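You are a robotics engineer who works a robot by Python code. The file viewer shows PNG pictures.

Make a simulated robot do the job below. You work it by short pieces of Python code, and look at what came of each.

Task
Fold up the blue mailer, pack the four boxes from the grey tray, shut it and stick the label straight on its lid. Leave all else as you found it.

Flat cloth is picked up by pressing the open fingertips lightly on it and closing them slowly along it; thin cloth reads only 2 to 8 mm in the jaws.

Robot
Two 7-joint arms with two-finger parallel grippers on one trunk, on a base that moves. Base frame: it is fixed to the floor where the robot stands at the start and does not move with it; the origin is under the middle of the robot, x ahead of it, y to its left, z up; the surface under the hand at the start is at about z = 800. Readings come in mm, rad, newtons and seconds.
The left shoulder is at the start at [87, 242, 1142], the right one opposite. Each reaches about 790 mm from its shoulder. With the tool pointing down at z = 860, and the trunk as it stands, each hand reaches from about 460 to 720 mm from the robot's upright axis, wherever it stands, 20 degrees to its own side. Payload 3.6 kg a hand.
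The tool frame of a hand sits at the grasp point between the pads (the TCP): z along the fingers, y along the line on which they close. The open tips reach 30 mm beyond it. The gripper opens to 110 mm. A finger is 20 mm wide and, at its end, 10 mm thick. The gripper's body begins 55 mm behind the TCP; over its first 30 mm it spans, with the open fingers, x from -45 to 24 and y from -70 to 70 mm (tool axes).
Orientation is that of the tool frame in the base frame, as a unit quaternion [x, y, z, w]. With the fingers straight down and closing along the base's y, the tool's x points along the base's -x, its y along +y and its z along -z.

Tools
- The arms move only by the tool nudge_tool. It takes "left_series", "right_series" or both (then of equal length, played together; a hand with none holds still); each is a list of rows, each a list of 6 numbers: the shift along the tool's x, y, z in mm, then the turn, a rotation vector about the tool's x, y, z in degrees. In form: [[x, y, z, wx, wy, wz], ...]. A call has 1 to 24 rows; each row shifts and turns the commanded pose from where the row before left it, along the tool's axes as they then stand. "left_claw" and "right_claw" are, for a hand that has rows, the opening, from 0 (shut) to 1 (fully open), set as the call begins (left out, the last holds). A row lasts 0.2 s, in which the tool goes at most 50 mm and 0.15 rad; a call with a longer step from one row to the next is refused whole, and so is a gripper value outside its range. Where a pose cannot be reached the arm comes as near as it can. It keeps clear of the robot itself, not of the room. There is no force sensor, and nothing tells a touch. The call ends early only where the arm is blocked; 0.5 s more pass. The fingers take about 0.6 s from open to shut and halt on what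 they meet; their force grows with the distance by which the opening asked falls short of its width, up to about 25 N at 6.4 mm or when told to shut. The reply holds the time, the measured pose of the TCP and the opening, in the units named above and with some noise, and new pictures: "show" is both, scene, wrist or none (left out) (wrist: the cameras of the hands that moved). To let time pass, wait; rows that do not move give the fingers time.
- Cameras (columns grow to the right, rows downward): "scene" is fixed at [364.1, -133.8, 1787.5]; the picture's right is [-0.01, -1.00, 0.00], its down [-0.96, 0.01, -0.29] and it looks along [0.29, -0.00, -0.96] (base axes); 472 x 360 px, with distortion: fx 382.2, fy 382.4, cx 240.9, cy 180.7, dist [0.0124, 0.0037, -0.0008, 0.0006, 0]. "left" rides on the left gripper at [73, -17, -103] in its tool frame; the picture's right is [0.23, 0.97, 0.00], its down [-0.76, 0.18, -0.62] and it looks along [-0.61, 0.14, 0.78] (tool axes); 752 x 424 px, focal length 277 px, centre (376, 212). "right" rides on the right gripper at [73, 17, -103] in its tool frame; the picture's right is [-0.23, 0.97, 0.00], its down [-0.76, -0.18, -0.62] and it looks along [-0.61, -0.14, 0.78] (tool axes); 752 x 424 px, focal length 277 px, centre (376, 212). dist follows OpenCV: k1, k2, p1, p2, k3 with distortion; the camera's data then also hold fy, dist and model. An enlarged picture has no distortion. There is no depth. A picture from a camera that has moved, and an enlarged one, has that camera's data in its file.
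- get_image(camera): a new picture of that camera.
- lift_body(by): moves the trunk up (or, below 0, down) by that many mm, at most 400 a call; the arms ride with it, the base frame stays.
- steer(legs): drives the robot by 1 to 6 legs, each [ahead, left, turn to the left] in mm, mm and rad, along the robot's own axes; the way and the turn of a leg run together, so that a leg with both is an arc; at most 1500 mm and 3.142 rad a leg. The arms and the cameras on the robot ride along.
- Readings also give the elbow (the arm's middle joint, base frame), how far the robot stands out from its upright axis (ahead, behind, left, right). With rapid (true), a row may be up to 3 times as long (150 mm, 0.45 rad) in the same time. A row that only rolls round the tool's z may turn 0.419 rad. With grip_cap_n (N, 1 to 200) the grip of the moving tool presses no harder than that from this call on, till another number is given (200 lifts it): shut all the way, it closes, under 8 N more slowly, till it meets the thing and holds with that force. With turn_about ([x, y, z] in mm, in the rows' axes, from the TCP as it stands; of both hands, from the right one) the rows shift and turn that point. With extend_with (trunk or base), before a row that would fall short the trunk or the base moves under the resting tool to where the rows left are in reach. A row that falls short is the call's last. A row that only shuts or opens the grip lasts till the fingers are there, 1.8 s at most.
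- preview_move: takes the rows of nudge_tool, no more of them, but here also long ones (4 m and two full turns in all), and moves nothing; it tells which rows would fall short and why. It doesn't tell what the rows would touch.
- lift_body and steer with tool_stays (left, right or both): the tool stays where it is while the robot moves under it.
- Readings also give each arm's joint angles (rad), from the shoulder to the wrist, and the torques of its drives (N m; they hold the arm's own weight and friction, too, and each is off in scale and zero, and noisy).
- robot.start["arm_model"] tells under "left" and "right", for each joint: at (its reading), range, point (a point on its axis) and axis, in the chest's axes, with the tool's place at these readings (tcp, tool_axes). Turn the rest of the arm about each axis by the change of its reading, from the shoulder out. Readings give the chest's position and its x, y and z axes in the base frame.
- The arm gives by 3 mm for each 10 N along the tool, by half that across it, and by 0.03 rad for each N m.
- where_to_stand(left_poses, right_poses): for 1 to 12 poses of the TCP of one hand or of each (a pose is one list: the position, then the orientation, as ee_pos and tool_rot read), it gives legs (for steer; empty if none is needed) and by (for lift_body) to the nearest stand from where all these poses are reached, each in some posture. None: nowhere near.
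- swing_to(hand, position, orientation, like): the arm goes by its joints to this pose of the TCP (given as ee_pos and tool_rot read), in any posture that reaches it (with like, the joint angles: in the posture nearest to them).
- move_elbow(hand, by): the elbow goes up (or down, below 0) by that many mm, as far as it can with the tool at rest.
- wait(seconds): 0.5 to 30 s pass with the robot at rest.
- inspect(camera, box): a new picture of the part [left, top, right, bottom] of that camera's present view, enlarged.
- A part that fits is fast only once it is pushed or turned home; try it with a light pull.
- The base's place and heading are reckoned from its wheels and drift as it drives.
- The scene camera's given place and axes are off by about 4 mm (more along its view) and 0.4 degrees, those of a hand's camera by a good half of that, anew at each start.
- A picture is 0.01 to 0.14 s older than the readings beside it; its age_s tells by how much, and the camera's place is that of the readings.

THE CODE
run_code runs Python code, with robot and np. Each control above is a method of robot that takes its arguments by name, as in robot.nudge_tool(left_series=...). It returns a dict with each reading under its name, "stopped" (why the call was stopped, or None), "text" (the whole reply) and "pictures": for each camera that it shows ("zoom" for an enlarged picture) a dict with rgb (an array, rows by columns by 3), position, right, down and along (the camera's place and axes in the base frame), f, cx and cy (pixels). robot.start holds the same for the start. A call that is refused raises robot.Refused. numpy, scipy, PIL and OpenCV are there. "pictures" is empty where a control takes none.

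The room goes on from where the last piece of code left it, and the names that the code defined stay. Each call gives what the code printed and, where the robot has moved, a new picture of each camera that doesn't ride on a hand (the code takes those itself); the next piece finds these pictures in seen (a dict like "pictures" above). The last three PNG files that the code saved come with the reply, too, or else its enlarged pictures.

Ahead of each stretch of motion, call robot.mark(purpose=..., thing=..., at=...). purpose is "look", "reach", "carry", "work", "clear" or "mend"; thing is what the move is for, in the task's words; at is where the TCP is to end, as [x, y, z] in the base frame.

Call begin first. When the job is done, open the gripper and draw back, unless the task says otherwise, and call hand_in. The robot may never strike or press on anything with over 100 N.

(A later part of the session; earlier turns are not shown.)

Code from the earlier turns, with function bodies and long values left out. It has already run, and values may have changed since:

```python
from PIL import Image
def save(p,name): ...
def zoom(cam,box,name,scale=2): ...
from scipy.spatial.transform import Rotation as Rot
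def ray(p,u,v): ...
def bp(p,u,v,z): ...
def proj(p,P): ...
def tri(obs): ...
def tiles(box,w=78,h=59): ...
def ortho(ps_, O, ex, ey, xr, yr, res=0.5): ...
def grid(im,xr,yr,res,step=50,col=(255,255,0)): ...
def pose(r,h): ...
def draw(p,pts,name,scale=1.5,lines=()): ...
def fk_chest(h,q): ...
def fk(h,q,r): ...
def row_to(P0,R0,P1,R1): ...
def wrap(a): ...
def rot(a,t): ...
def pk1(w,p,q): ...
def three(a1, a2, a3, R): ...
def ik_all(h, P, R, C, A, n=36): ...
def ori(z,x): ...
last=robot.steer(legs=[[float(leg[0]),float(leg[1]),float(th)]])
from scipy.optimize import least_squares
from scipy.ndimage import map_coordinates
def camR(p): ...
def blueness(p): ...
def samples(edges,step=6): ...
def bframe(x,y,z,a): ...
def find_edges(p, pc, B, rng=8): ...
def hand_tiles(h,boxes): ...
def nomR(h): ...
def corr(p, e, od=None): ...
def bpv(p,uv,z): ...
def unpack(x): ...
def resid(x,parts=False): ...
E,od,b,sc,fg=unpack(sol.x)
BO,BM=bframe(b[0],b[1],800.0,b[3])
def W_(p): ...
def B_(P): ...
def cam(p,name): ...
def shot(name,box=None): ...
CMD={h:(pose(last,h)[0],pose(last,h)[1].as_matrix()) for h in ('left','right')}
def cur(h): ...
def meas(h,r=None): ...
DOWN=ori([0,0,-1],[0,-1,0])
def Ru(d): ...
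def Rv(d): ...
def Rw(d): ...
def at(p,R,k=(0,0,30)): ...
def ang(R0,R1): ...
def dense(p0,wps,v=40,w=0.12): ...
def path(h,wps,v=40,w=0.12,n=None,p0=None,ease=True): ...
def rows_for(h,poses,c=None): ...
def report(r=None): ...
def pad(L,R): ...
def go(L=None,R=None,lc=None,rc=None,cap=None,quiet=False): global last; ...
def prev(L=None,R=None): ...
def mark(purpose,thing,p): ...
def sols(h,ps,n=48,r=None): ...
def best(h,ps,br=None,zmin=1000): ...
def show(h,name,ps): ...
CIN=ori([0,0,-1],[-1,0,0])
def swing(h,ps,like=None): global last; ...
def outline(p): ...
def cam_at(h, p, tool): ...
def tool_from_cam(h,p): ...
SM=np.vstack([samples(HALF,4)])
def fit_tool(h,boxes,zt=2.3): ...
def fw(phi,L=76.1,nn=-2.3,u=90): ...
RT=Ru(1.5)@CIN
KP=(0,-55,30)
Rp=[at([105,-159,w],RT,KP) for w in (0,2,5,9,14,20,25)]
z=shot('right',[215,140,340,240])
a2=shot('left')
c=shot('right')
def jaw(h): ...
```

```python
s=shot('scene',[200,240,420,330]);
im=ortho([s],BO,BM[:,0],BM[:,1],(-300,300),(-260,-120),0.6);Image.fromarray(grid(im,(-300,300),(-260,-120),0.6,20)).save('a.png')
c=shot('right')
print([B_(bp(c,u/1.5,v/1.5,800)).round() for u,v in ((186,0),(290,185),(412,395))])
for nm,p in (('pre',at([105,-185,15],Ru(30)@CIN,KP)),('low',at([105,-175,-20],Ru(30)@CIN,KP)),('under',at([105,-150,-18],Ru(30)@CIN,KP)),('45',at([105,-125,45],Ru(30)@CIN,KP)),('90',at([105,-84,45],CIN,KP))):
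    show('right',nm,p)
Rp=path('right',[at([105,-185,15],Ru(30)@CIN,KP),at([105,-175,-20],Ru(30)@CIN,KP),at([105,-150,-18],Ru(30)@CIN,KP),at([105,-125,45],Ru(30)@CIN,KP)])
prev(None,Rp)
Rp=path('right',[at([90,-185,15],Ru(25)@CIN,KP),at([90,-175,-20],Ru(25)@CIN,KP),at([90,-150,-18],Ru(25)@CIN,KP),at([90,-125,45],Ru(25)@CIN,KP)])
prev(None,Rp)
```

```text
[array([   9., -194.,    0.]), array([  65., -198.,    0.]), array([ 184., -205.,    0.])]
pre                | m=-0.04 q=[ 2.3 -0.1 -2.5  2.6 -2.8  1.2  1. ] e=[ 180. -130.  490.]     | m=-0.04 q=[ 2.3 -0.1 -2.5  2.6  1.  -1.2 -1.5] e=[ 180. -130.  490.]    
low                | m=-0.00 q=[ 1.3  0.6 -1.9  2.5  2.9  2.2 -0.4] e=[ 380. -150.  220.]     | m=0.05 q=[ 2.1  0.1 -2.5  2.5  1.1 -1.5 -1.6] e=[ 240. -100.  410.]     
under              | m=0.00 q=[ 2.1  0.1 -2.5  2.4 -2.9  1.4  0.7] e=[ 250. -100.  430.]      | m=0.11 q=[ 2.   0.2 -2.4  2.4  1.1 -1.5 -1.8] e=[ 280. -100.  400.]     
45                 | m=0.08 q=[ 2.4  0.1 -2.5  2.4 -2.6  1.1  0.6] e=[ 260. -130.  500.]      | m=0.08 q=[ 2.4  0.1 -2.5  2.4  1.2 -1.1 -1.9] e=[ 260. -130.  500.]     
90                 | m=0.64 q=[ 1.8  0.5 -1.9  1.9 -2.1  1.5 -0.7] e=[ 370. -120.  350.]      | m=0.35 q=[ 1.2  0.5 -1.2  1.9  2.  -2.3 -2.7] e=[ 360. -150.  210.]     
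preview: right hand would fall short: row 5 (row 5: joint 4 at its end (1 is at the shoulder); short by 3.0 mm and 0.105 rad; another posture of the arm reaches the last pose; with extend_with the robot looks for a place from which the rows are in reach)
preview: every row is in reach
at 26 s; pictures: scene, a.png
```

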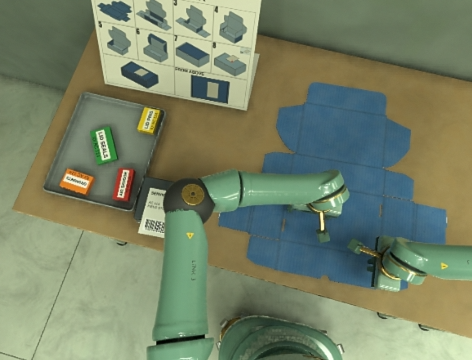

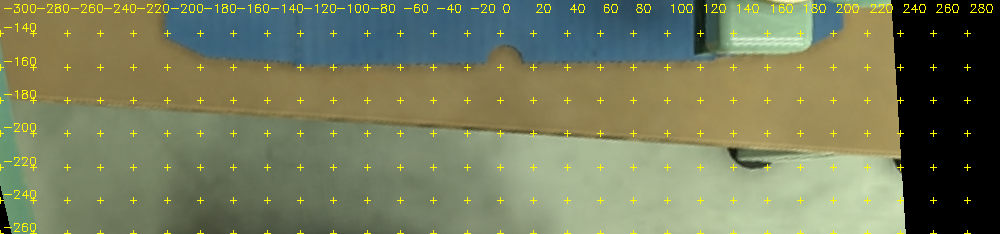

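```python
Rp=path('right',[at([90,-182,16],Ru(25)@CIN,KP)])
Lp=path('left',[at([-62,5,-1.5],DOWN)],n=2)
mark('reach','front wall of the blue mailer',Rp[-1])
go(Lp,Rp,rc=1.0,cap=200)
def steer(legs,carry=False,**kw):
    global last,BO,BM
    x0,y0,t0=last['robot x, y, heading']
    last=robot.steer(legs=legs,**kw);x1,y1,t1=last['robot x, y, heading']
    Rz=rot([0,0,1],t1-t0);f=lambda P:Rz@(P-np.array([x0,y0,0]))+np.array([x1,y1,0])
    stays=kw.get('tool_stays')
    for h in CMD:
        if stays not in (h,'both'): CMD[h]=(f(CMD[h][0]),Rz@CMD[h][1])
    if carry: BO=f(BO);BM=Rz@BM
    print('base',(x0,y0,t0),'->',(x1,y1,t1));report()
mark('work','blue mailer',cur('left')[0]+np.array([0,-80,0]))
steer([[-80.0,0.0,0.0]],carry=True);print(last['text'][:300])
a=shot('left');draw(a,[],'a.png',1.5,outline(a))
c=shot('right');draw(c,[],'b.png',1.5,outline(c))
fit_tool('left',[[0,200,250,340],[520,0,752,150],[520,150,752,320]])
```

```text
left tcp [-60.4   4.6  32.5] err [ 1.6 -0.4  4. ] rot err [0.1 0.1 0.1] w 88.1 q [ 1.67  0.33 -1.84  1.6  -2.11  1.52 -2.28] elbow [-319.  -97.  309.]
right tcp [  90.1 -142.5   67.2] err [0.1 2.3 0.8] rot err [ 0.1 -0.2 -0. ] w 110.1 q [ 2.03  0.23 -2.27  2.47 -2.71  1.52  0.39] elbow [ 287. -102.  408.]
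clock 27.5 stopped None
base (84.6, -268.8, -0.204) -> (54.6, -261.1, -0.204)
left tcp [-60.2  11.6  35.2] err [1.8 6.6 6.7] rot err [ 0.1  0.1 -0. ] w 88.1 q [ 1.67  0.33 -1.84  1.59 -2.1   1.52 -2.3 ] elbow [-317.  -94.  312.]
right tcp [  90.7 -141.5   66.5] err [0.7 3.3 0.1] rot err [-0.4 -0.2 -0.1] w 110.1 q [ 2.03  0.23 -2.26  2.47 -2.7   1.52  0.38] elbow [290. -95. 407.]
clock 29.5 stopped stopped in leg 1: the robot was blocked; the commanded pose is now the measured one
clock: 29.5
left_ee_pos: [555.7, -302.6, 835.2]
left_tool_rot: [0.099, 0.995, 0.001, 0.001]
left_gripper_width: 88.1
left_joint angles: [1.674, 0.326, -1.838, 1.588, -2.105, 1.522, -2.295]
left_joint torques: [19.88, -0.77, 6.17, 0.16, 0.06, 0.04, -0.14]
left_elbow: [502.1, -30.3, 1112.5]
right_ee_p
left n 12 actual-cmd [-2.49 -0.    5.19] [-0.44  0.04 -0.13] med 0.53 sd [4.84 4.   2.85]
   camera says [2.08 4.29 6.51] [0.06 0.09 0.06]
at 30 s; pictures: scene, a.png, b.png
```

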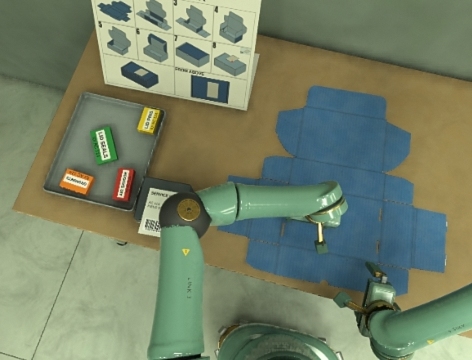

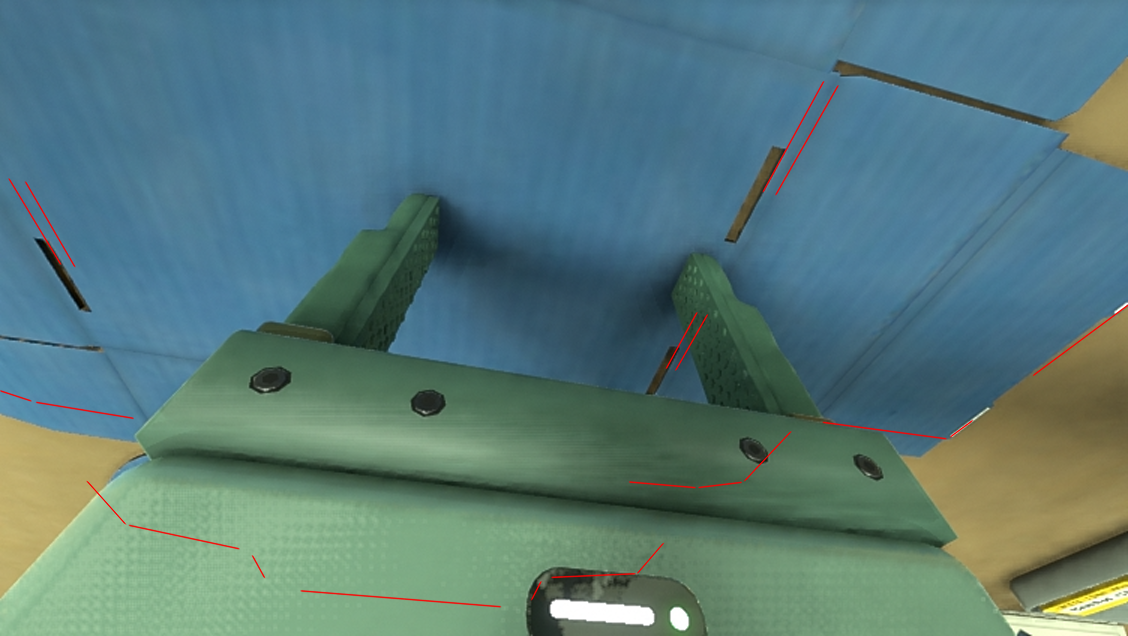

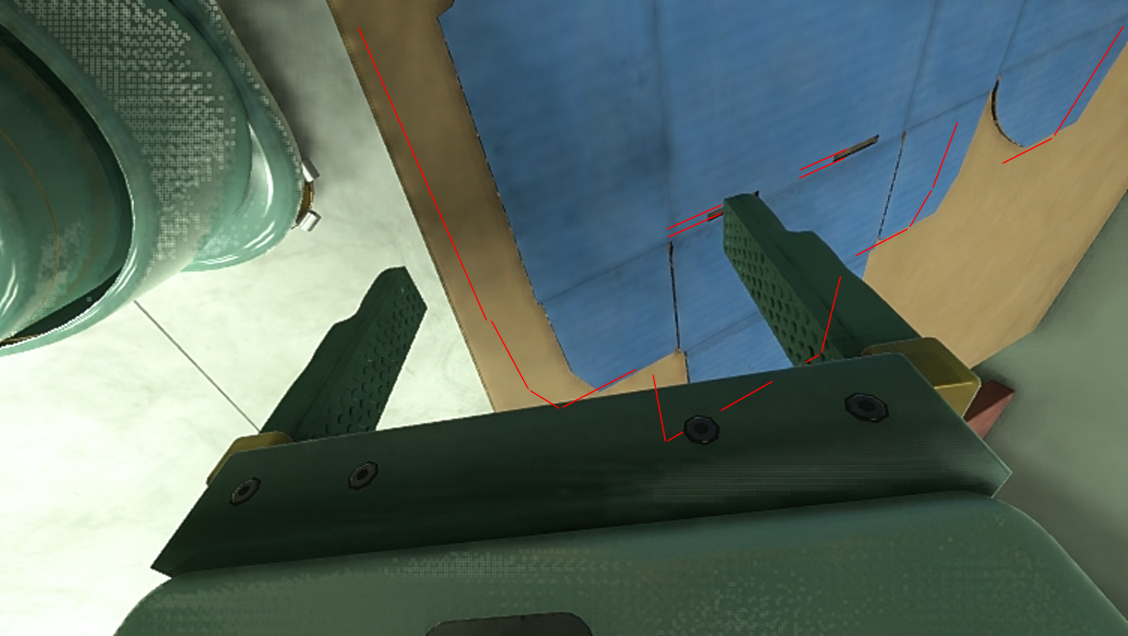

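```python
print(last['text'])
for h in CMD: CMD[h]=(pose(last,h)[0],pose(last,h)[1].as_matrix())
def fit_blank(pics,x0,zt=802.3,rng=(20,6),mask=None):
    x=np.array(x0,float)
    for r in rng:
        obs=[(p,find_edges(p,p,bframe(x[0],x[1],zt,x[2]),r)) for p in pics];obs=[o for o in obs if len(o[1])]
        if mask is not None: obs=[(p,e[mask(SM[e[:,0].astype(int)])]) for p,e in obs]
        def f(y):
            O_,M=bframe(y[0],y[1],zt,y[2]);out=[]
            for p,e in obs:
                Q=(bpv(p,e[:,1:],zt)-O_)@M;S=SM[e[:,0].astype(int)];out.append(((Q[:,:2]-S[:,:2]*sc)*S[:,2:]).sum(1))
            return np.concatenate(out+[(y-x)/[30,30,.2]])
        s=least_squares(f,x,loss='soft_l1',x_scale=[1,1,.003]);x=s.x
    print('n',len(s.fun),'med',np.median(np.abs(s.fun)).round(2),x[:2].round(1),np.degrees(x[2]).round(2));return x
def stiles(box): return [cam(p,'scene') for p in tiles(box,120,90)]
xs_=fit_blank(stiles([205,75,460,305]),[553,-365,b[3]])
xl=fit_blank([shot('left',bx) for bx in ([0,200,250,340],[520,0,752,150],[520,150,752,320])],xs_)
xr_=fit_blank([shot('right',bx) for bx in ([260,0,460,140],[300,130,520,280],[540,40,752,200])],xs_)
print('was',b[:2],np.degrees(b[3]))
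```

```text
clock: 29.5
left_ee_pos: [555.7, -302.6, 835.2]
left_tool_rot: [0.099, 0.995, 0.001, 0.001]
left_gripper_width: 88.1
left_joint angles: [1.674, 0.326, -1.838, 1.588, -2.105, 1.522, -2.295]
left_joint torques: [19.88, -0.77, 6.17, 0.16, 0.06, 0.04, -0.14]
left_elbow: [502.1, -30.3, 1112.5]
right_ee_pos: [375.9, -420.4, 866.5]
right_tool_rot: [0.756, 0.619, 0.134, 0.166]
right_gripper_width: 110.1
right_joint angles: [2.032, 0.229, -2.265, 2.466, -2.704, 1.515, 0.382]
right_joint torques: [11.12, 0.15, 3.23, 0.82, -0.24, 0.16, -0.01]
right_elbow: [382.3, -624.5, 1206.6]
trunk travel left (down, up): [-260.0, 503.0]
robot x, y, heading: [54.6, -261.1, -0.204]
stands out: [554.0, 314.0, 383.0, 369.0]
chest position: [124.0, -274.3, 1147.0]
chest axes: [[0.9622, -0.1988, -0.1861], [0.2023, 0.9793, 0.0], [0.1822, -0.0376, 0.9825]]
stopped in leg 1: the robot was blocked; the commanded pose is now the measured one
n 534 med 0.18 [ 552.8 -365.7] -10.72
n 38 med 0.23 [ 553.6 -365.7] -10.35
n 116 med 0.19 [ 554.7 -364.8] -10.39
was [ 562.4595 -367.0039] -11.343146038909468
at 30 s; pictures: 168_zoom.png, 169_zoom.png, 170_zoom.png
```

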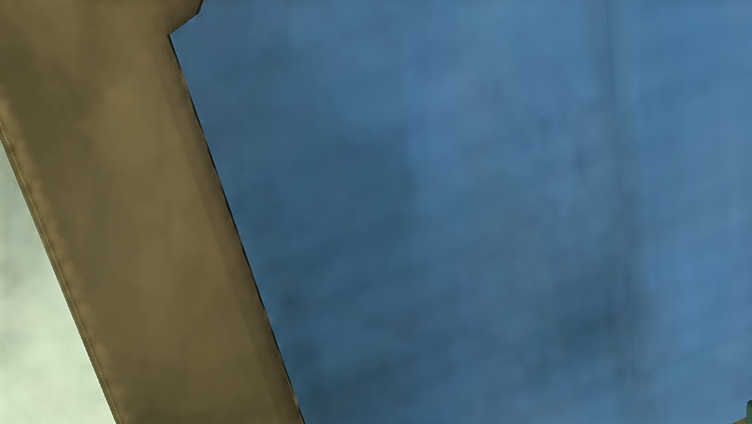

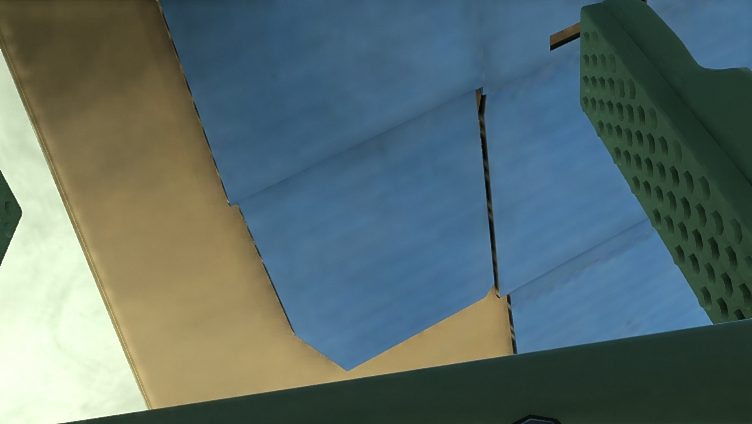

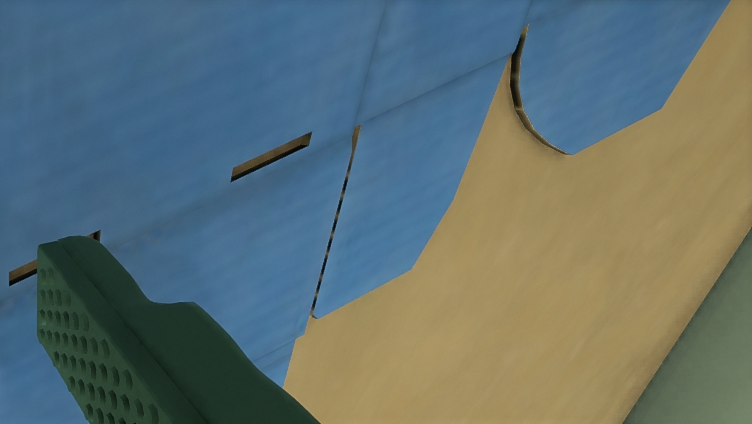

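```python
BO,BM=bframe(553.8,-365.4,800.0,np.radians(-10.5))
mark('mend','blue mailer',cur('left')[0]+np.array([0,-45,0]))
steer([[-45.0,0.0,0.0]])
x1=fit_blank([shot('left',bx) for bx in ([0,200,250,340],[520,0,752,150],[520,150,752,320],[100,0,500,120])],[553.8,-365.4,np.radians(-10.5)])
x2=fit_blank([shot('right',bx) for bx in ([300,0,520,140],[330,130,560,280],[540,40,752,200])],x1)
print(cur('left'),cur('right'))
c=shot('right');draw(c,[],'b.png',1.5,outline(c))
```

```text
base (54.6, -261.1, -0.204) -> (15.5, -249.6, -0.203)
left tcp [-62.4 -54.8  34.7] err [ 4.4 -4.6 -0.5] rot err [ 0.  -0.  -0.1] w 88.1 q [ 1.67  0.33 -1.84  1.59 -2.1   1.52 -2.3 ] elbow [-323. -156.  311.]
right tcp [  85.4 -207.8   66.3] err [ 3.4 -2.5 -0.2] rot err [-0.   0.  -0.1] w 110.1 q [ 2.03  0.23 -2.26  2.47 -2.7   1.52  0.38] elbow [ 282. -168.  410.]
clock 30.9 stopped None
n 61 med 0.37 [ 554.2 -366.3] -10.47
n 129 med 0.26 [ 555.4 -367.4] -10.31
(array([-66.7769, -50.1679,  35.2   ]), array([[-0.0141, -0.9999, -0.0022],
       [-0.9999,  0.0141,  0.0018],
       [-0.0018,  0.0022, -1.    ]])) (array([  81.9717, -205.3412,   66.5   ]), array([[-0.9999,  0.0124,  0.0089],
       [ 0.015 ,  0.9089,  0.4167],
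       [-0.0029,  0.4168, -0.909 ]]))
at 31 s; pictures: scene, b.png
```

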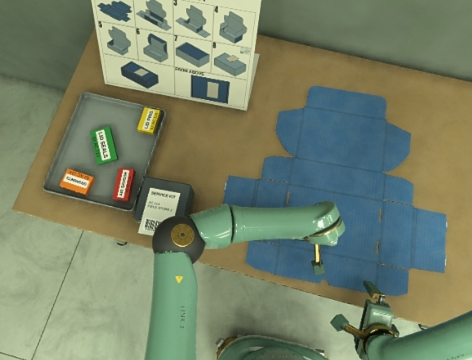

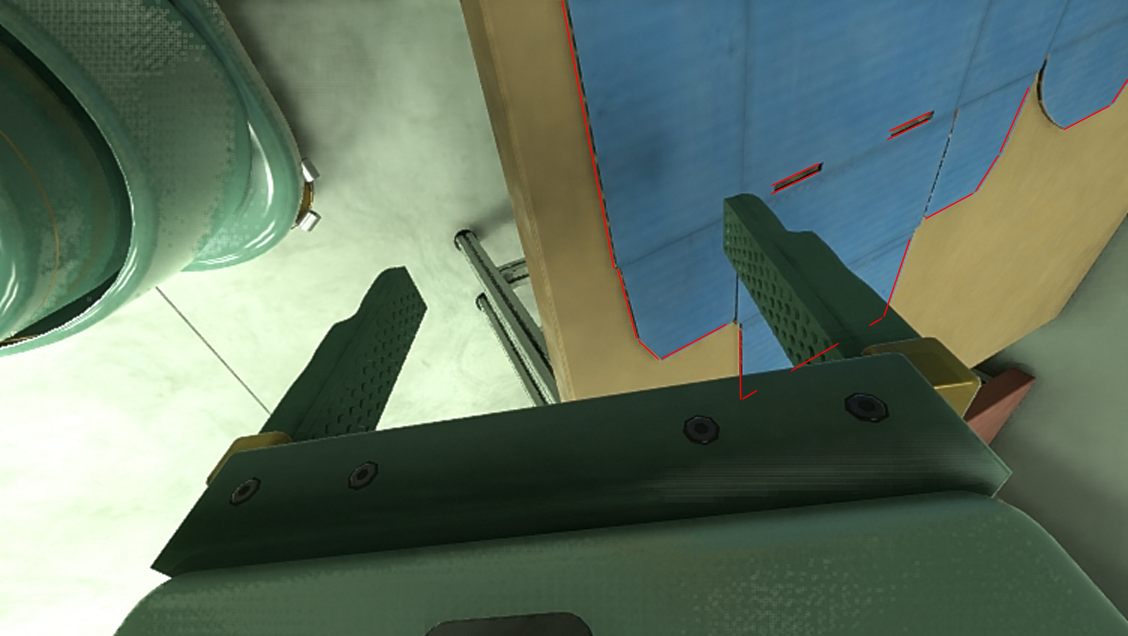

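```python
def sync(hs=('left','right')):
    for h in hs:
        p1,R1=meas(h);p2,R2=tool_from_cam(h,shot(h))
        CMD[h]=(W_((p1+p2)/2),BM@Rot.from_matrix([R1,R2]).mean().as_matrix())
def setframe(x):
    global BO,BM
    BO,BM=bframe(x[0],x[1],800.0,x[2])
def frame(): return np.array([BO[0],BO[1],np.arctan2(BM[1,1],BM[0,1])])
setframe([554.8,-366.8,np.radians(-10.4)]);sync()
mv=lambda s,p:(Rw(-2.6*s)@p[0]+np.array([0,-72*s,0]),Rw(-2.6*s)@p[1])
hold=at([-66,15,-1.5],DOWN)
Lp=path('left',[at([-64,-20,10],DOWN),at([-66,15,6],DOWN)],n=3)+[hold,hold]+[mv(s,hold) for s in (.08,.25,.45,.65,.83,.95,1)]
Rp=path('right',[mv(1,at([90,-178,-15],Ru(25)@CIN,KP))],n=6)
prev(Lp,Rp)
mark('work','blue mailer',Lp[-1])
go(Lp,Rp)
O2=W_([0,-72,0]);f=frame()
x1=fit_blank([shot('left',bx) for bx in ([0,200,250,340],[520,0,752,150],[520,150,752,320],[100,0,500,120])],[O2[0],O2[1],f[2]-np.radians(2.6)])
x2=fit_blank(stiles([205,85,460,315]),x1)
print('planned',O2,np.degrees(f[2])-2.6)
setframe(x1)
c=shot('right');draw(c,[],'b.png',1.5,outline(c));c=shot('left');draw(c,[],'a.png',1.5,outline(c))
```

```text
preview: every row is in reach
left tcp [-65.2 -51.4  32.6] err [0.1 2.6 4.1] rot err [0.3 0.  0.1] w 88.0 q [ 1.68  0.32 -1.86  1.57 -2.09  1.5  -2.33] elbow [-322. -157.  315.]
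right tcp [  84.1 -218.7   35.8] err [ 0.5 -1.9  0.4] rot err [-0.2 -0.2  0.2] w 110.1 q [ 1.94  0.18 -2.33  2.43 -2.81  1.56  0.45] elbow [ 272. -159.  378.]
clock 34.2 stopped None
n 8 med 0.14 [ 484.4 -351.8] -12.23
n 19 med 0.72 [ 467.4 -351.8] -9.33
planned [ 483.9829 -353.8026  800.    ] -13.0
at 34 s; pictures: scene, b.png, a.png
```

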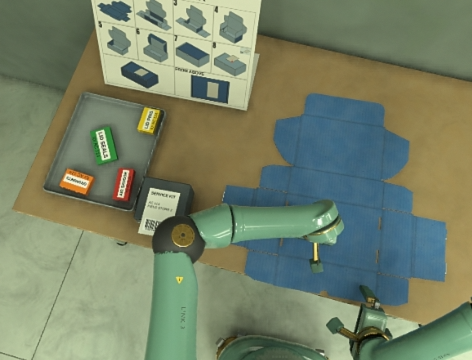

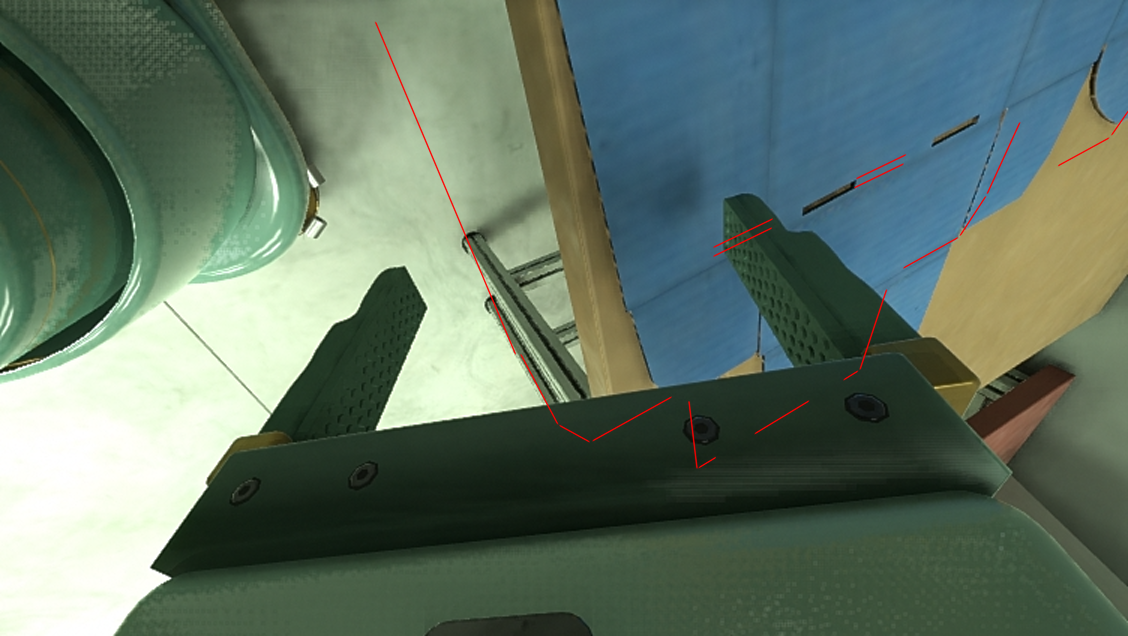

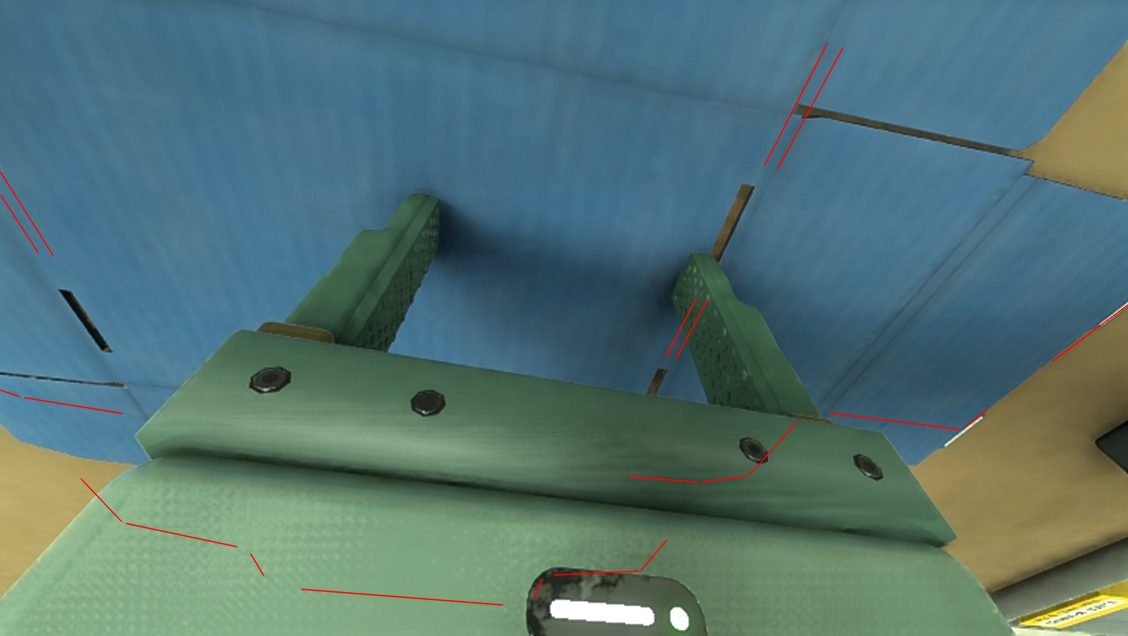

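```python
T1=stiles([205,85,460,315])
def coarse(pics,x0,rx=range(-50,51,6),ry=range(-12,13,6),ra=(-4,-2,0,2,4),zt=802.3):
    bestv=None
    im=ortho(pics,[x0[0],x0[1],zt],[1,0,0],[0,1,0],(-260,460),(-420,420),1.5).astype(float);bl=np.clip((im[...,2]-im[...,0])/40,-1,1)
    for a in ra:
        for dx in rx:
            for dy in ry:
                O_,M=bframe(dx,dy,0,x0[2]+np.radians(a));sc_=0
                for off,sg in ((-4,1),(4,-1)):
                    P=O_[:2]+(SM[:,:2]+off*SM[:,2:])@M[:2,:2].T
                    sc_+=sg*map_coordinates(bl,[(420-P[:,1])/1.5,(P[:,0]+260)/1.5],order=0).sum()
                if bestv is None or sc_>bestv[0]: bestv=(sc_,x0+np.array([dx,dy,np.radians(a)]))
    return bestv[1]
xc=coarse(T1,np.array([520,-360,np.radians(-10.4)]));print(xc)
x2=fit_blank(T1,xc,rng=(10,5))
x1=fit_blank([shot('left',bx) for bx in ([0,200,250,340],[520,0,752,150],[520,150,752,320])],x2,rng=(10,5))
x3=fit_blank([shot('right',bx) for bx in ([300,0,520,140],[330,130,560,280],[540,40,752,260])],x2,rng=(10,5))
def wrench(h,tau0,r=None):
    r=r or last;P,R,pts,axs=fk(h,r[h+'_joint angles'],r)
    tip=P+R[:,2]*30;J=np.cross(axs,tip-pts)/1000
    d=np.array(r[h+'_joint torques'])-np.array(tau0);wt=1/np.array([.7,.7,.5,.5,.2,.2,.1])
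    F=np.linalg.lstsq(J*wt[:,None],-d*wt,rcond=None)[0];return BM.T@F
print('force on left',wrench('left',[19.88,-0.77,6.17,0.16,0.06,0.04,-0.14]),wrench('left',[20.49,-1.08,6.14,-0.62,0.13,0.09,-0.16]),last['left_joint torques'])
```

```text
[ 530.     -360.       -0.1815]
n 461 med 0.14 [ 528.  -361.6] -10.07
n 40 med 0.31 [ 529.7 -361.9] -9.7
n 135 med 0.32 [ 530.  -363.2] -9.51
force on left [-0.9578  3.9234 12.0118] [-1.3513  4.1332 12.7173] [12.88, -1.2, 2.84, 1.3, 0.93, 0.44, -0.15]
at 34 s; pictures: 213_zoom.png, 214_zoom.png, 215_zoom.png
```

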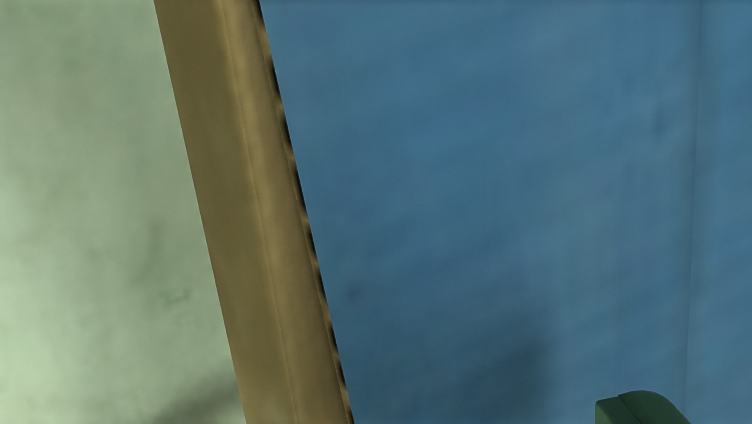

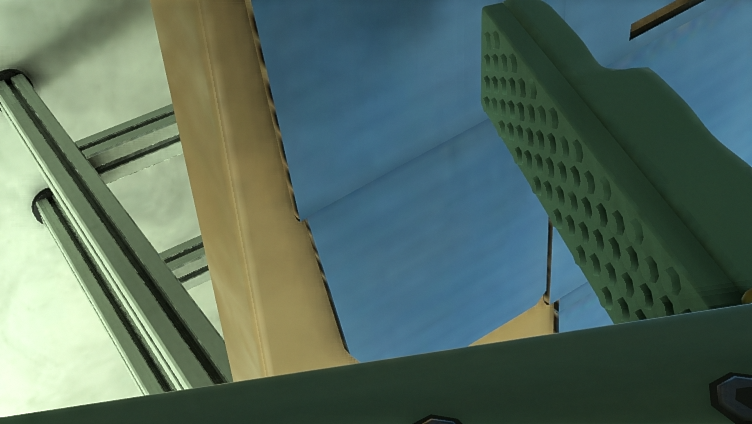

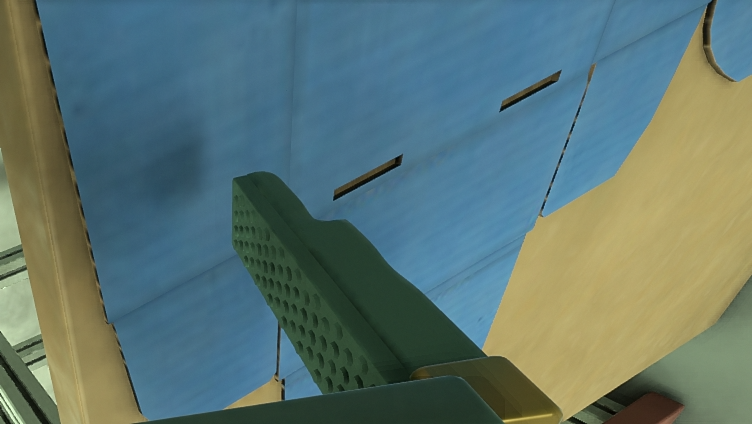

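```python
setframe([529.5,-362.3,np.radians(-9.8)])
c=shot('right');print('table edge',[B_(bp(c,u/1.5,v/1.5,800)).round() for u,v in ((540,0),(575,180),(615,388))])
print(cur('right'),cur('left'))
KI=(0,55,30);RD=cur('right')[1]
Rp=path('right',[at([84,-100,14],RD,KI),at([84,-90,4],RD,KI)],n=3)+[at([84,v,w],RD,KI) for v,w in ((-90,0),(-90,-0.3),(-95,-0.3),(-105,-0.3),(-117,-0.3),(-129,-0.3),(-136,-0.3),(-138,-0.3))]
Lp=path('left',[at([-70,-25,10],Rw(-4)@DOWN)],n=2)
print([ (p[0]+p[1]@np.array([0,-55,30])).round() for p in Rp[2:5]])
prev(Lp,Rp)
```

```text
table edge [array([  10., -163.,    0.]), array([  61., -166.,    0.]), array([ 169., -174.,    0.])]
(array([  81.3723, -191.9353,   35.4332]), array([[-0.9984,  0.0506,  0.0236],
       [ 0.0558,  0.9049,  0.422 ],
       [ 0.    ,  0.4226, -0.9063]])) (array([-65.6857, -27.6385,  28.5   ]), array([[-0.0558, -0.9984,  0.    ],
       [-0.9984,  0.0558,  0.    ],
       [ 0.    ,  0.    , -1.    ]]))
[array([  78., -190.,  -42.]), array([  78., -190.,  -46.]), array([  78., -190.,  -47.])]
preview: every row is in reach
at 34 s; pictures: scene
```

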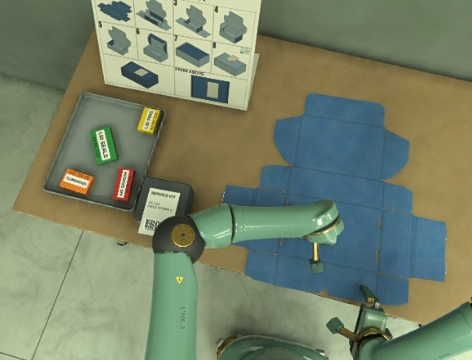

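```python
mark('work','blue mailer',Rp[-1])
go(Lp,Rp)
print(last['right_joint torques'])
T1=stiles([205,85,460,325])
xc=coarse(T1,frame()+np.array([-25,5,0]),ra=(-6,-4,-2,0,2))
x2=fit_blank(T1,xc,rng=(10,5))
x1=fit_blank([shot('left',bx) for bx in ([0,200,250,340],[520,0,752,150],[520,150,752,320])],x2,rng=(10,5))
x3=fit_blank([shot('right',bx) for bx in ([300,0,520,140],[330,130,560,280],[540,40,752,260])],x2,rng=(10,5))
setframe(x3)
c=shot('right');draw(c,[],'b.png',1.5,outline(c))
```

```text
left tcp [-72.5 -24.9  40.4] err [-2.5  0.1  0.4] rot err [ 0.2 -0.1  0.4] w 88.1 q [ 1.71  0.34 -1.86  1.6  -2.08  1.51 -2.34] elbow [-327. -126.  319.]
right tcp [  80.  -200.9    5.7] err [-0.5 -0.5  2.1] rot err [ 0.6 -0.1  0.4] w 110.2 q [ 1.95  0.03 -2.45  2.4  -2.86  1.48  0.65] elbow [ 223. -137.  377.]
clock 37.6 stopped None
[9.01, -0.3, 2.16, 2.17, 0.14, -0.19, -0.01]
n 398 med 0.13 [ 491.7 -358.4] -12.48
n 51 med 0.16 [ 492.2 -360.3] -12.37
n 37 med 0.21 [ 497.7 -357.1] -12.84
at 38 s; pictures: scene, b.png
```

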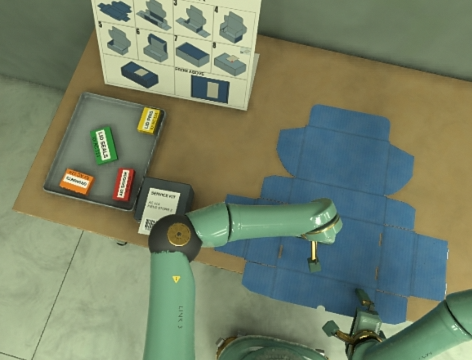

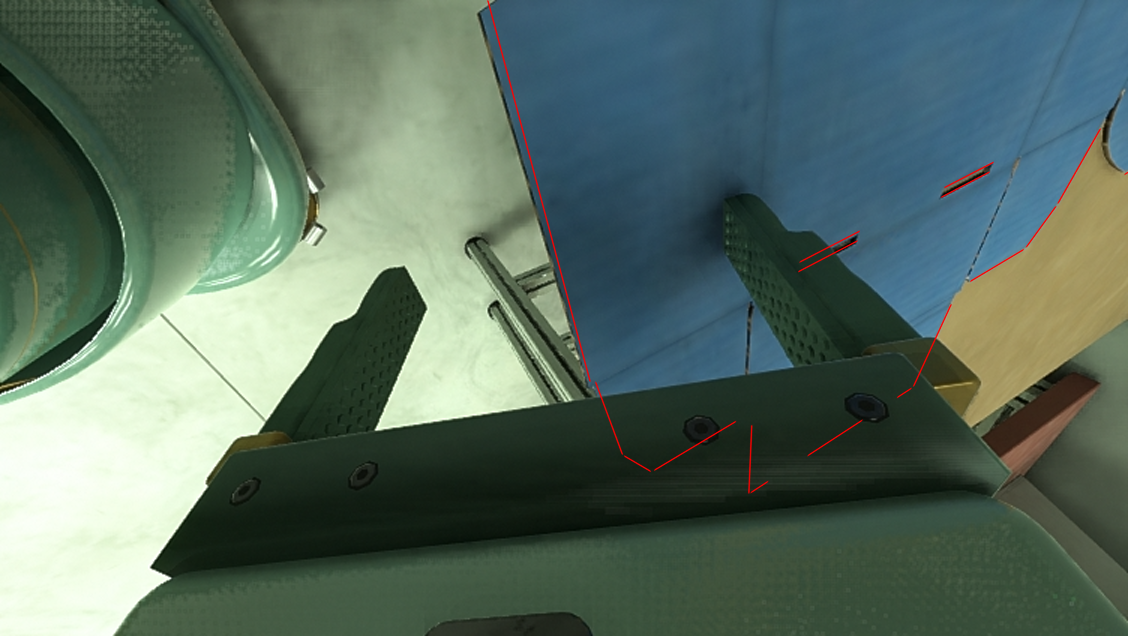

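```python
Oo,Mo=bframe(529.5,-362.3,800,np.radians(-9.8));TE=[Oo+Mo@np.array([u,-162-0.07*u,0]) for u in (-300,300)]
setframe([492.3,-359.2,np.radians(-12.45)]);print('table edge',[B_(p).round() for p in TE])
print(cur('right')[0]+cur('right')[1]@np.array(KP),cur('left')[0])
def fwp(phi,s,lean,u=100,g=55):
    f=np.radians(phi);e=np.array([u,-81.7-78.3*np.cos(f)-1.0*np.sin(f),1+78.3*np.sin(f)-np.cos(f)])
    return at(e,Ru(lean)@CIN,(0,-g,30-s))
Lp=path('left',[at([-70,12,7],DOWN)],n=2)+[at([-70,12,-2],DOWN)]
Rp=path('right',[at([95,-178,-30],Ru(25)@CIN,KP),at([100,-155,-21],Ru(25)@CIN,KP)],n=4)
Rp+=[fwp(*a) for a in ((0,21,25),(6,20,25),(14,19,25),(23,18,23),(32,18,20),(41,18,16),(49,20,12),(55,22,9))]
print([(p[0]+p[1]@np.array(KP)).round() for p in Rp])
prev(Lp,Rp)
```

```text
table edge [array([-298., -118.,    0.]), array([ 303., -132.,    0.])]
[  84.3408 -196.6644  -46.788 ] [-73.762    8.7838  40.    ]
[array([  88., -191.,  -41.]), array([  95., -179.,  -30.]), array([  99., -164.,  -23.]), array([ 100., -155.,  -21.]), array([ 100., -151.,  -19.]), array([ 100., -151.,  -10.]), array([ 100., -150.,    2.]), array([ 100., -147.,   14.]), array([ 100., -142.,   25.]), array([ 100., -136.,   34.]), array([ 100., -130.,   40.]), array([ 100., -124.,   43.])]
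preview: every row is in reach
at 38 s; pictures: scene
```

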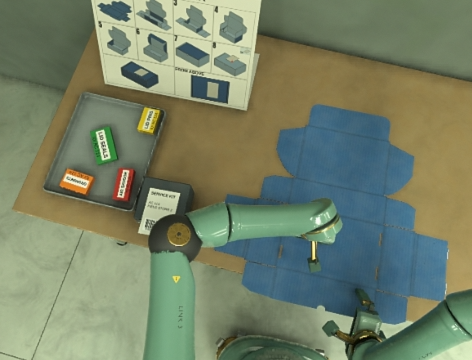

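```python
mark('work','front wall of the blue mailer',Rp[-1])
go(Lp,Rp)
print(last['left_joint torques'],last['right_joint torques'])
c=shot('right');draw(c,[],'b.png',1.5);c=shot('left');draw(c,[],'a.png',1.5,outline(c))
```

```text
left tcp [-72.3  13.2  32.6] err [-2.3  1.2  4.6] rot err [0.7 0.1 0.6] w 88.0 q [ 1.66  0.32 -1.84  1.54 -2.1   1.5  -2.34] elbow [-322. -105.  310.]
right tcp [ 99.6 -80.1  83.4] err [-0.4 -5.7  2.3] rot err [-0.5 -0.4  0.6] w 110.2 q [ 2.17  0.36 -2.31  2.16 -2.    1.07 -0.11] elbow [ 326. -114.  446.]
clock 40.5 stopped None
[12.61, -2.98, 1.59, 2.23, 1.14, 0.38, -0.29] [14.9, 0.31, 5.45, -3.89, -0.94, -0.72, 0.28]
at 40 s; pictures: scene, b.png, a.png
```

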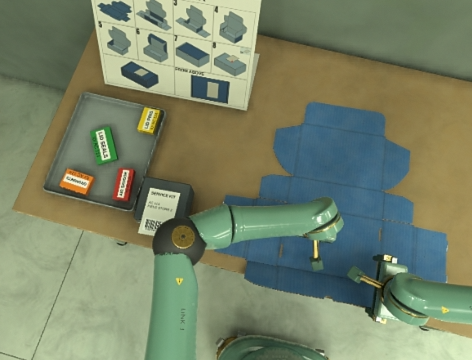

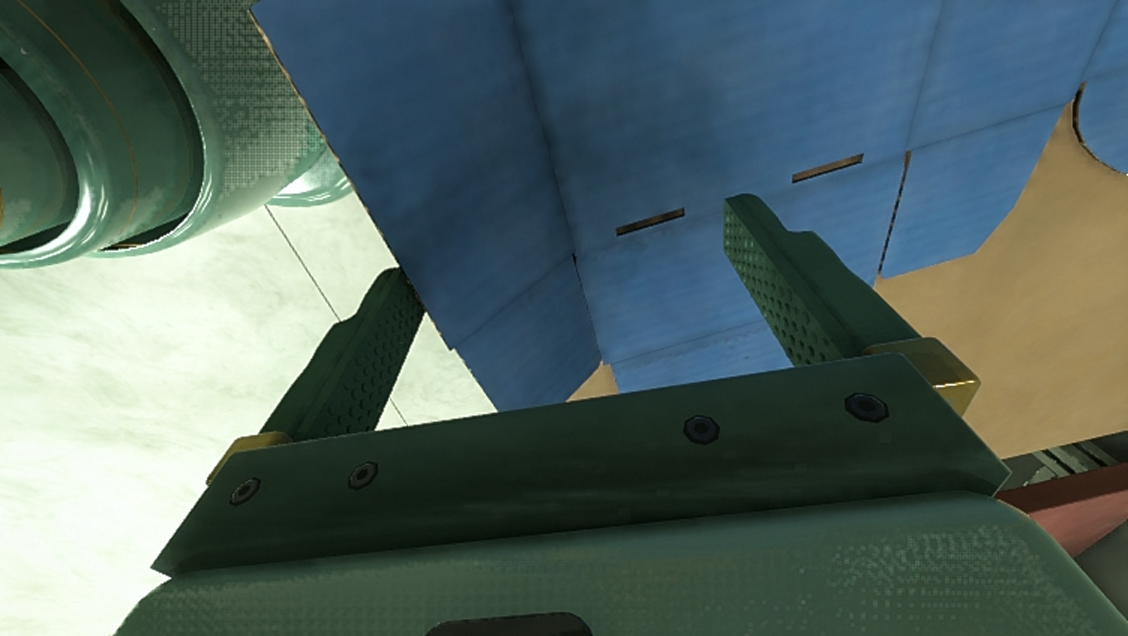

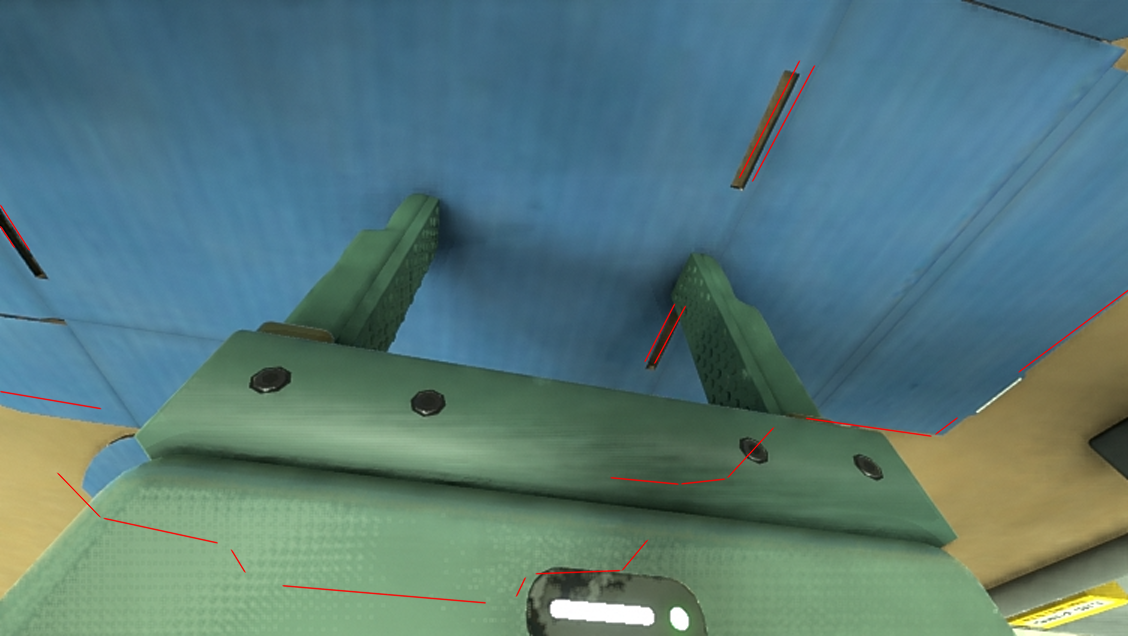

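```python
def rx(d): return rot([1,0,0],np.radians(d))
def ry(d): return rot([0,1,0],np.radians(d))
def model(A):
    # A: fold angles in degrees; returns dict of panel polygons (box frame, inner face)
    g=lambda k:A.get(k,0.0)
    def hinge(T,p,ax,d):
        R=rot(ax,np.radians(d));M=np.eye(4);M[:3,:3]=R;p=np.array([p[0],p[1],2.0]);M[:3,3]=p-R@p;return T@M
    def poly(T,pts,s=1): return np.array([(T@np.array([s*x,y,2.0,1]))[:3] for x,y in pts])
    sym=lambda pts:pts+[(-x,y) for x,y in pts[::-1]]
    I=A.get('T',np.eye(4));out={'base':poly(I,sym([(128.5,-81.7),(128.5,81.7)]))}
    F=hinge(I,(0,-81.7),[-1,0,0],g('F'));Bk=hinge(I,(0,81.7),[1,0,0],g('B'));Ld=hinge(Bk,(0,159.5),[1,0,0],g('L'));Tk=hinge(Ld,(0,320.5),[1,0,0],g('K'))
    out['F']=poly(F,sym([(11,-160),(125.5,-160),(125.5,-81.7)]));out['B']=poly(Bk,sym([(125.5,81.7),(125.5,159.5)]))
    out['L']=poly(Ld,sym([(118,159.5),(118,320.5)]));out['K']=poly(Tk,sym([(113,320.5),(113,370),(110,381),(102,389),(91,392.5)]))
    ear=[(125.5,84.7),(199,84.7),(203,88.5),(203,141.8),(178.5,154.2),(125.5,158)]
    for s,n in ((1,'r'),(-1,'l')):
        out['fe'+n]=poly(hinge(F,(s*125.5,0),[0,-s,0],g('fe'+n)),[(x,-y) for x,y in ear],s)
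        out['be'+n]=poly(hinge(Bk,(s*125.5,0),[0,-s,0],g('be'+n)),ear,s)
        out['d'+n]=poly(hinge(Ld,(s*118,0),[0,-s,0],g('d'+n)),[(118,162),(128,164),(140,170),(152,180),(164,193),(175,209),(186.7,230),(186.7,289),(118,313.5)],s)
        S=hinge(I,(s*128.5,0),[0,-s,0],g('S'+n));St=hinge(S,(s*207.5,0),[0,-s,0],g('t'+n));In=hinge(St,(s*213.7,0),[0,-s,0],g('I'+n))
        out['S'+n]=poly(S,[(128.5,-83),(207.5,-83.3),(207.5,83.3),(128.5,83)],s)
        out['t'+n]=poly(St,[(207.5,-79),(213.7,-79),(213.7,79),(207.5,79)],s)
        out['I'+n]=poly(In,[(213.7,-79),(290,-76),(290,-58),(293,-57),(293,-29),(290,-28),(290,28),(293,29),(293,57),(290,58),(290,76),(213.7,79)],s)
        for sv in (1,-1): out['slot'+n+str(sv)]=poly(I,[(120,sv*26.5),(124.7,sv*26.5),(124.7,sv*60),(120,sv*60)],s)
    return out
def overlay(p,A,name,scale=1.5,only=None):
    L=[]
    for k,P in model(A).items():
        if only and k not in only: continue
        P=np.array([W_(x) for x in P]);P=np.vstack([P,P[:1]])
        for a_,b_ in zip(P[:-1],P[1:]):
            seg=np.linspace(a_,b_,8);seg=seg[(seg-p['position'])@p['along']>15]
            if len(seg)>1:L.append(seg)
    return draw(p,[],name,scale,L)
def solve(obs,A,keys,free_frame=False):
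    # obs: (picture,u,v,panel,vertex index); fits the angles in keys (and the frame)
    global BO,BM
    f0=frame()
    def f(x):
        A2=dict(A);A2.update(zip(keys,x))
        if free_frame: setframe(f0+x[len(keys):]*[1,1,0.005])
        m=model(A2);out=[]
        for p,u,v,k,i in obs:
            o,d=ray(p,u,v);out.append(np.cross(W_(m[k][i])-o,d))
        if free_frame: out.append(x[len(keys):]/30)
        return np.concatenate(out)
    s=least_squares(f,[A.get(k,0.) for k in keys]+([0,0,0] if free_frame else []),diff_step=None)
    f(s.x);A=dict(A);A.update(zip(keys,s.x));print({k:round(float(A[k]),1) for k in keys},'frame',frame()[:2].round(1),np.degrees(frame()[2]).round(2),'rms',np.sqrt(np.mean(s.fun**2)).round(2));return A
c=shot('right');k=1/1.5
A=solve([(c,450*k,349*k,'F',1),(c,253*k,10*k,'F',0),(c,616*k,231*k,'slotr-1',3),(c,683*k,209*k,'slotr-1',0),(c,792*k,176*k,'slotr1',0),(c,861*k,155*k,'slotr1',3),(c,975*k,253*k,'ber',3)],{'F':40},['F'],True)
overlay(c,A,'a.png');print(meas('right')[0]+meas('right')[1]@np.array(KP),cur('right')[0]+cur('right')[1]@np.array(KP),model(A)['F'][1])
print(wrench('right',[12.96,-0.34,4.19,0.3,-0.12,0.07,0.02]))
```

```text
{'F': 37.9} frame [ 503.1 -360.8] -10.06 rms 0.38
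[  95.2191 -145.0024   45.5814] [  95.0423 -138.9291   42.8369] [ 125.5    -143.5212   50.0523]
[ 2.617  -7.4326  0.8995]
at 40 s; pictures: a.png
```

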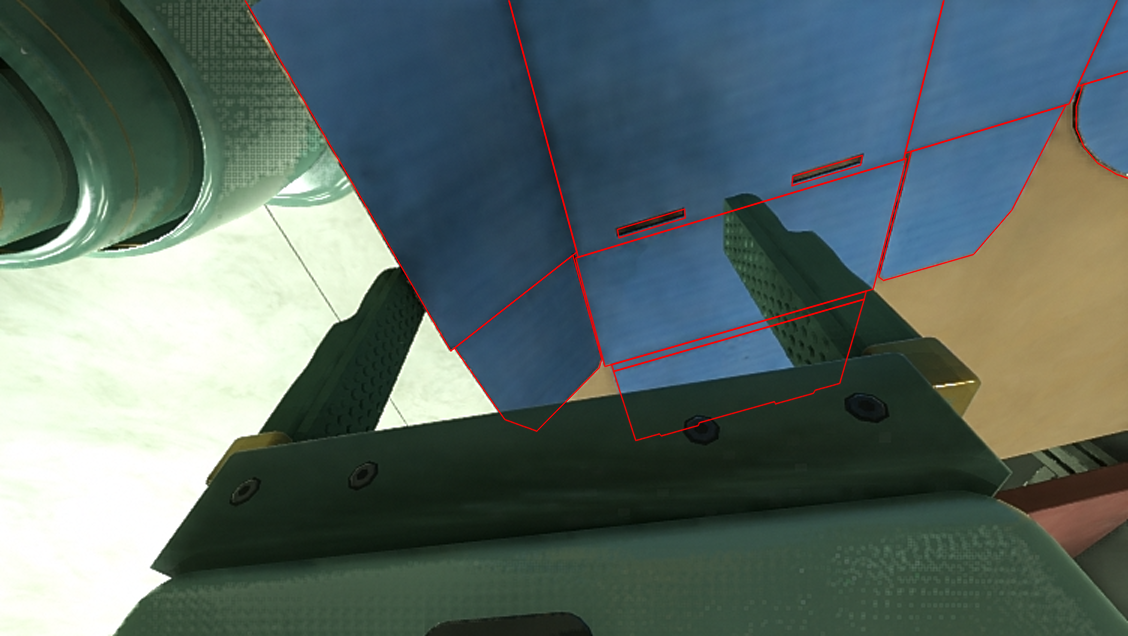

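```python
def fwp(phi,s,lean,u=97,g=55,r=78.3):
    f=np.radians(phi);e=np.array([u,-81.7-r*np.cos(f)-1.0*np.sin(f),1+r*np.sin(f)-np.cos(f)])
    return at(e,Ru(lean)@CIN,(0,-g,30-s))
Rp=[fwp(41,3.5,9,r=73),fwp(48,3.5,9,r=74.5),fwp(56,3.5,9,r=75),fwp(64,4,8,r=75.5),fwp(73,8,6,r=76),fwp(82,15,3),fwp(90,20,0)]
Rp+=[fwp(p,0,0,r=58) for p in (100,110,117,120)]
Rp+=[fwp(p,0,0,r=58) for p in (117,105,90,75,60,55)]
prev(None,Rp)
t=robot.preview_move(right_series=rows_for('right',Rp)[0])['text']
if 'every row' in t:
    mark('work','front wall of the blue mailer',Rp[10])
    go(None,Rp[:11])
    c=shot('right');draw(c,[],'a.png',1.5);print(last['right_joint torques']);c120=c;r120=last
    go(None,Rp[11:])
    c=shot('right');draw(c,[],'b.png',1.5);print(last['right_joint torques'])
```

```text
preview: every row is in reach
left tcp [-71.3   5.3  32.6] err [-2.2  1.2  4.6] rot err [0.6 0.  0.5] w 88.1 q [ 1.66  0.32 -1.84  1.54 -2.1   1.51 -2.34] elbow [-326. -102.  310.]
right tcp [95.6 -1.2 83.4] err [-1.4 -2.6  1.7] rot err [-0.3  0.1  0.1] w 110.2 q [ 2.06  0.32 -2.24  1.67 -1.6   1.17 -0.76] elbow [ 308. -129.  425.]
clock 42.9 stopped None
[14.44, 0.24, 3.34, -2.41, -0.59, -0.32, -0.03]
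left tcp [-71.3   5.3  32.5] err [-2.2  1.2  4.5] rot err [0.3 0.  0.5] w 88.1 q [ 1.66  0.32 -1.84  1.54 -2.1   1.5  -2.34] elbow [-325. -105.  314.]
right tcp [ 95.8 -63.4  79. ] err [-1.2 -2.6  1.1] rot err [0.2 0.  0.1] w 110.2 q [ 2.12  0.36 -2.28  1.94 -1.71  1.09 -0.49] elbow [ 319. -138.  440.]
clock 44.6 stopped None
[14.3, -0.4, 4.38, -1.49, -0.05, 0.11, -0.07]
at 45 s; pictures: scene, a.png, b.png
```

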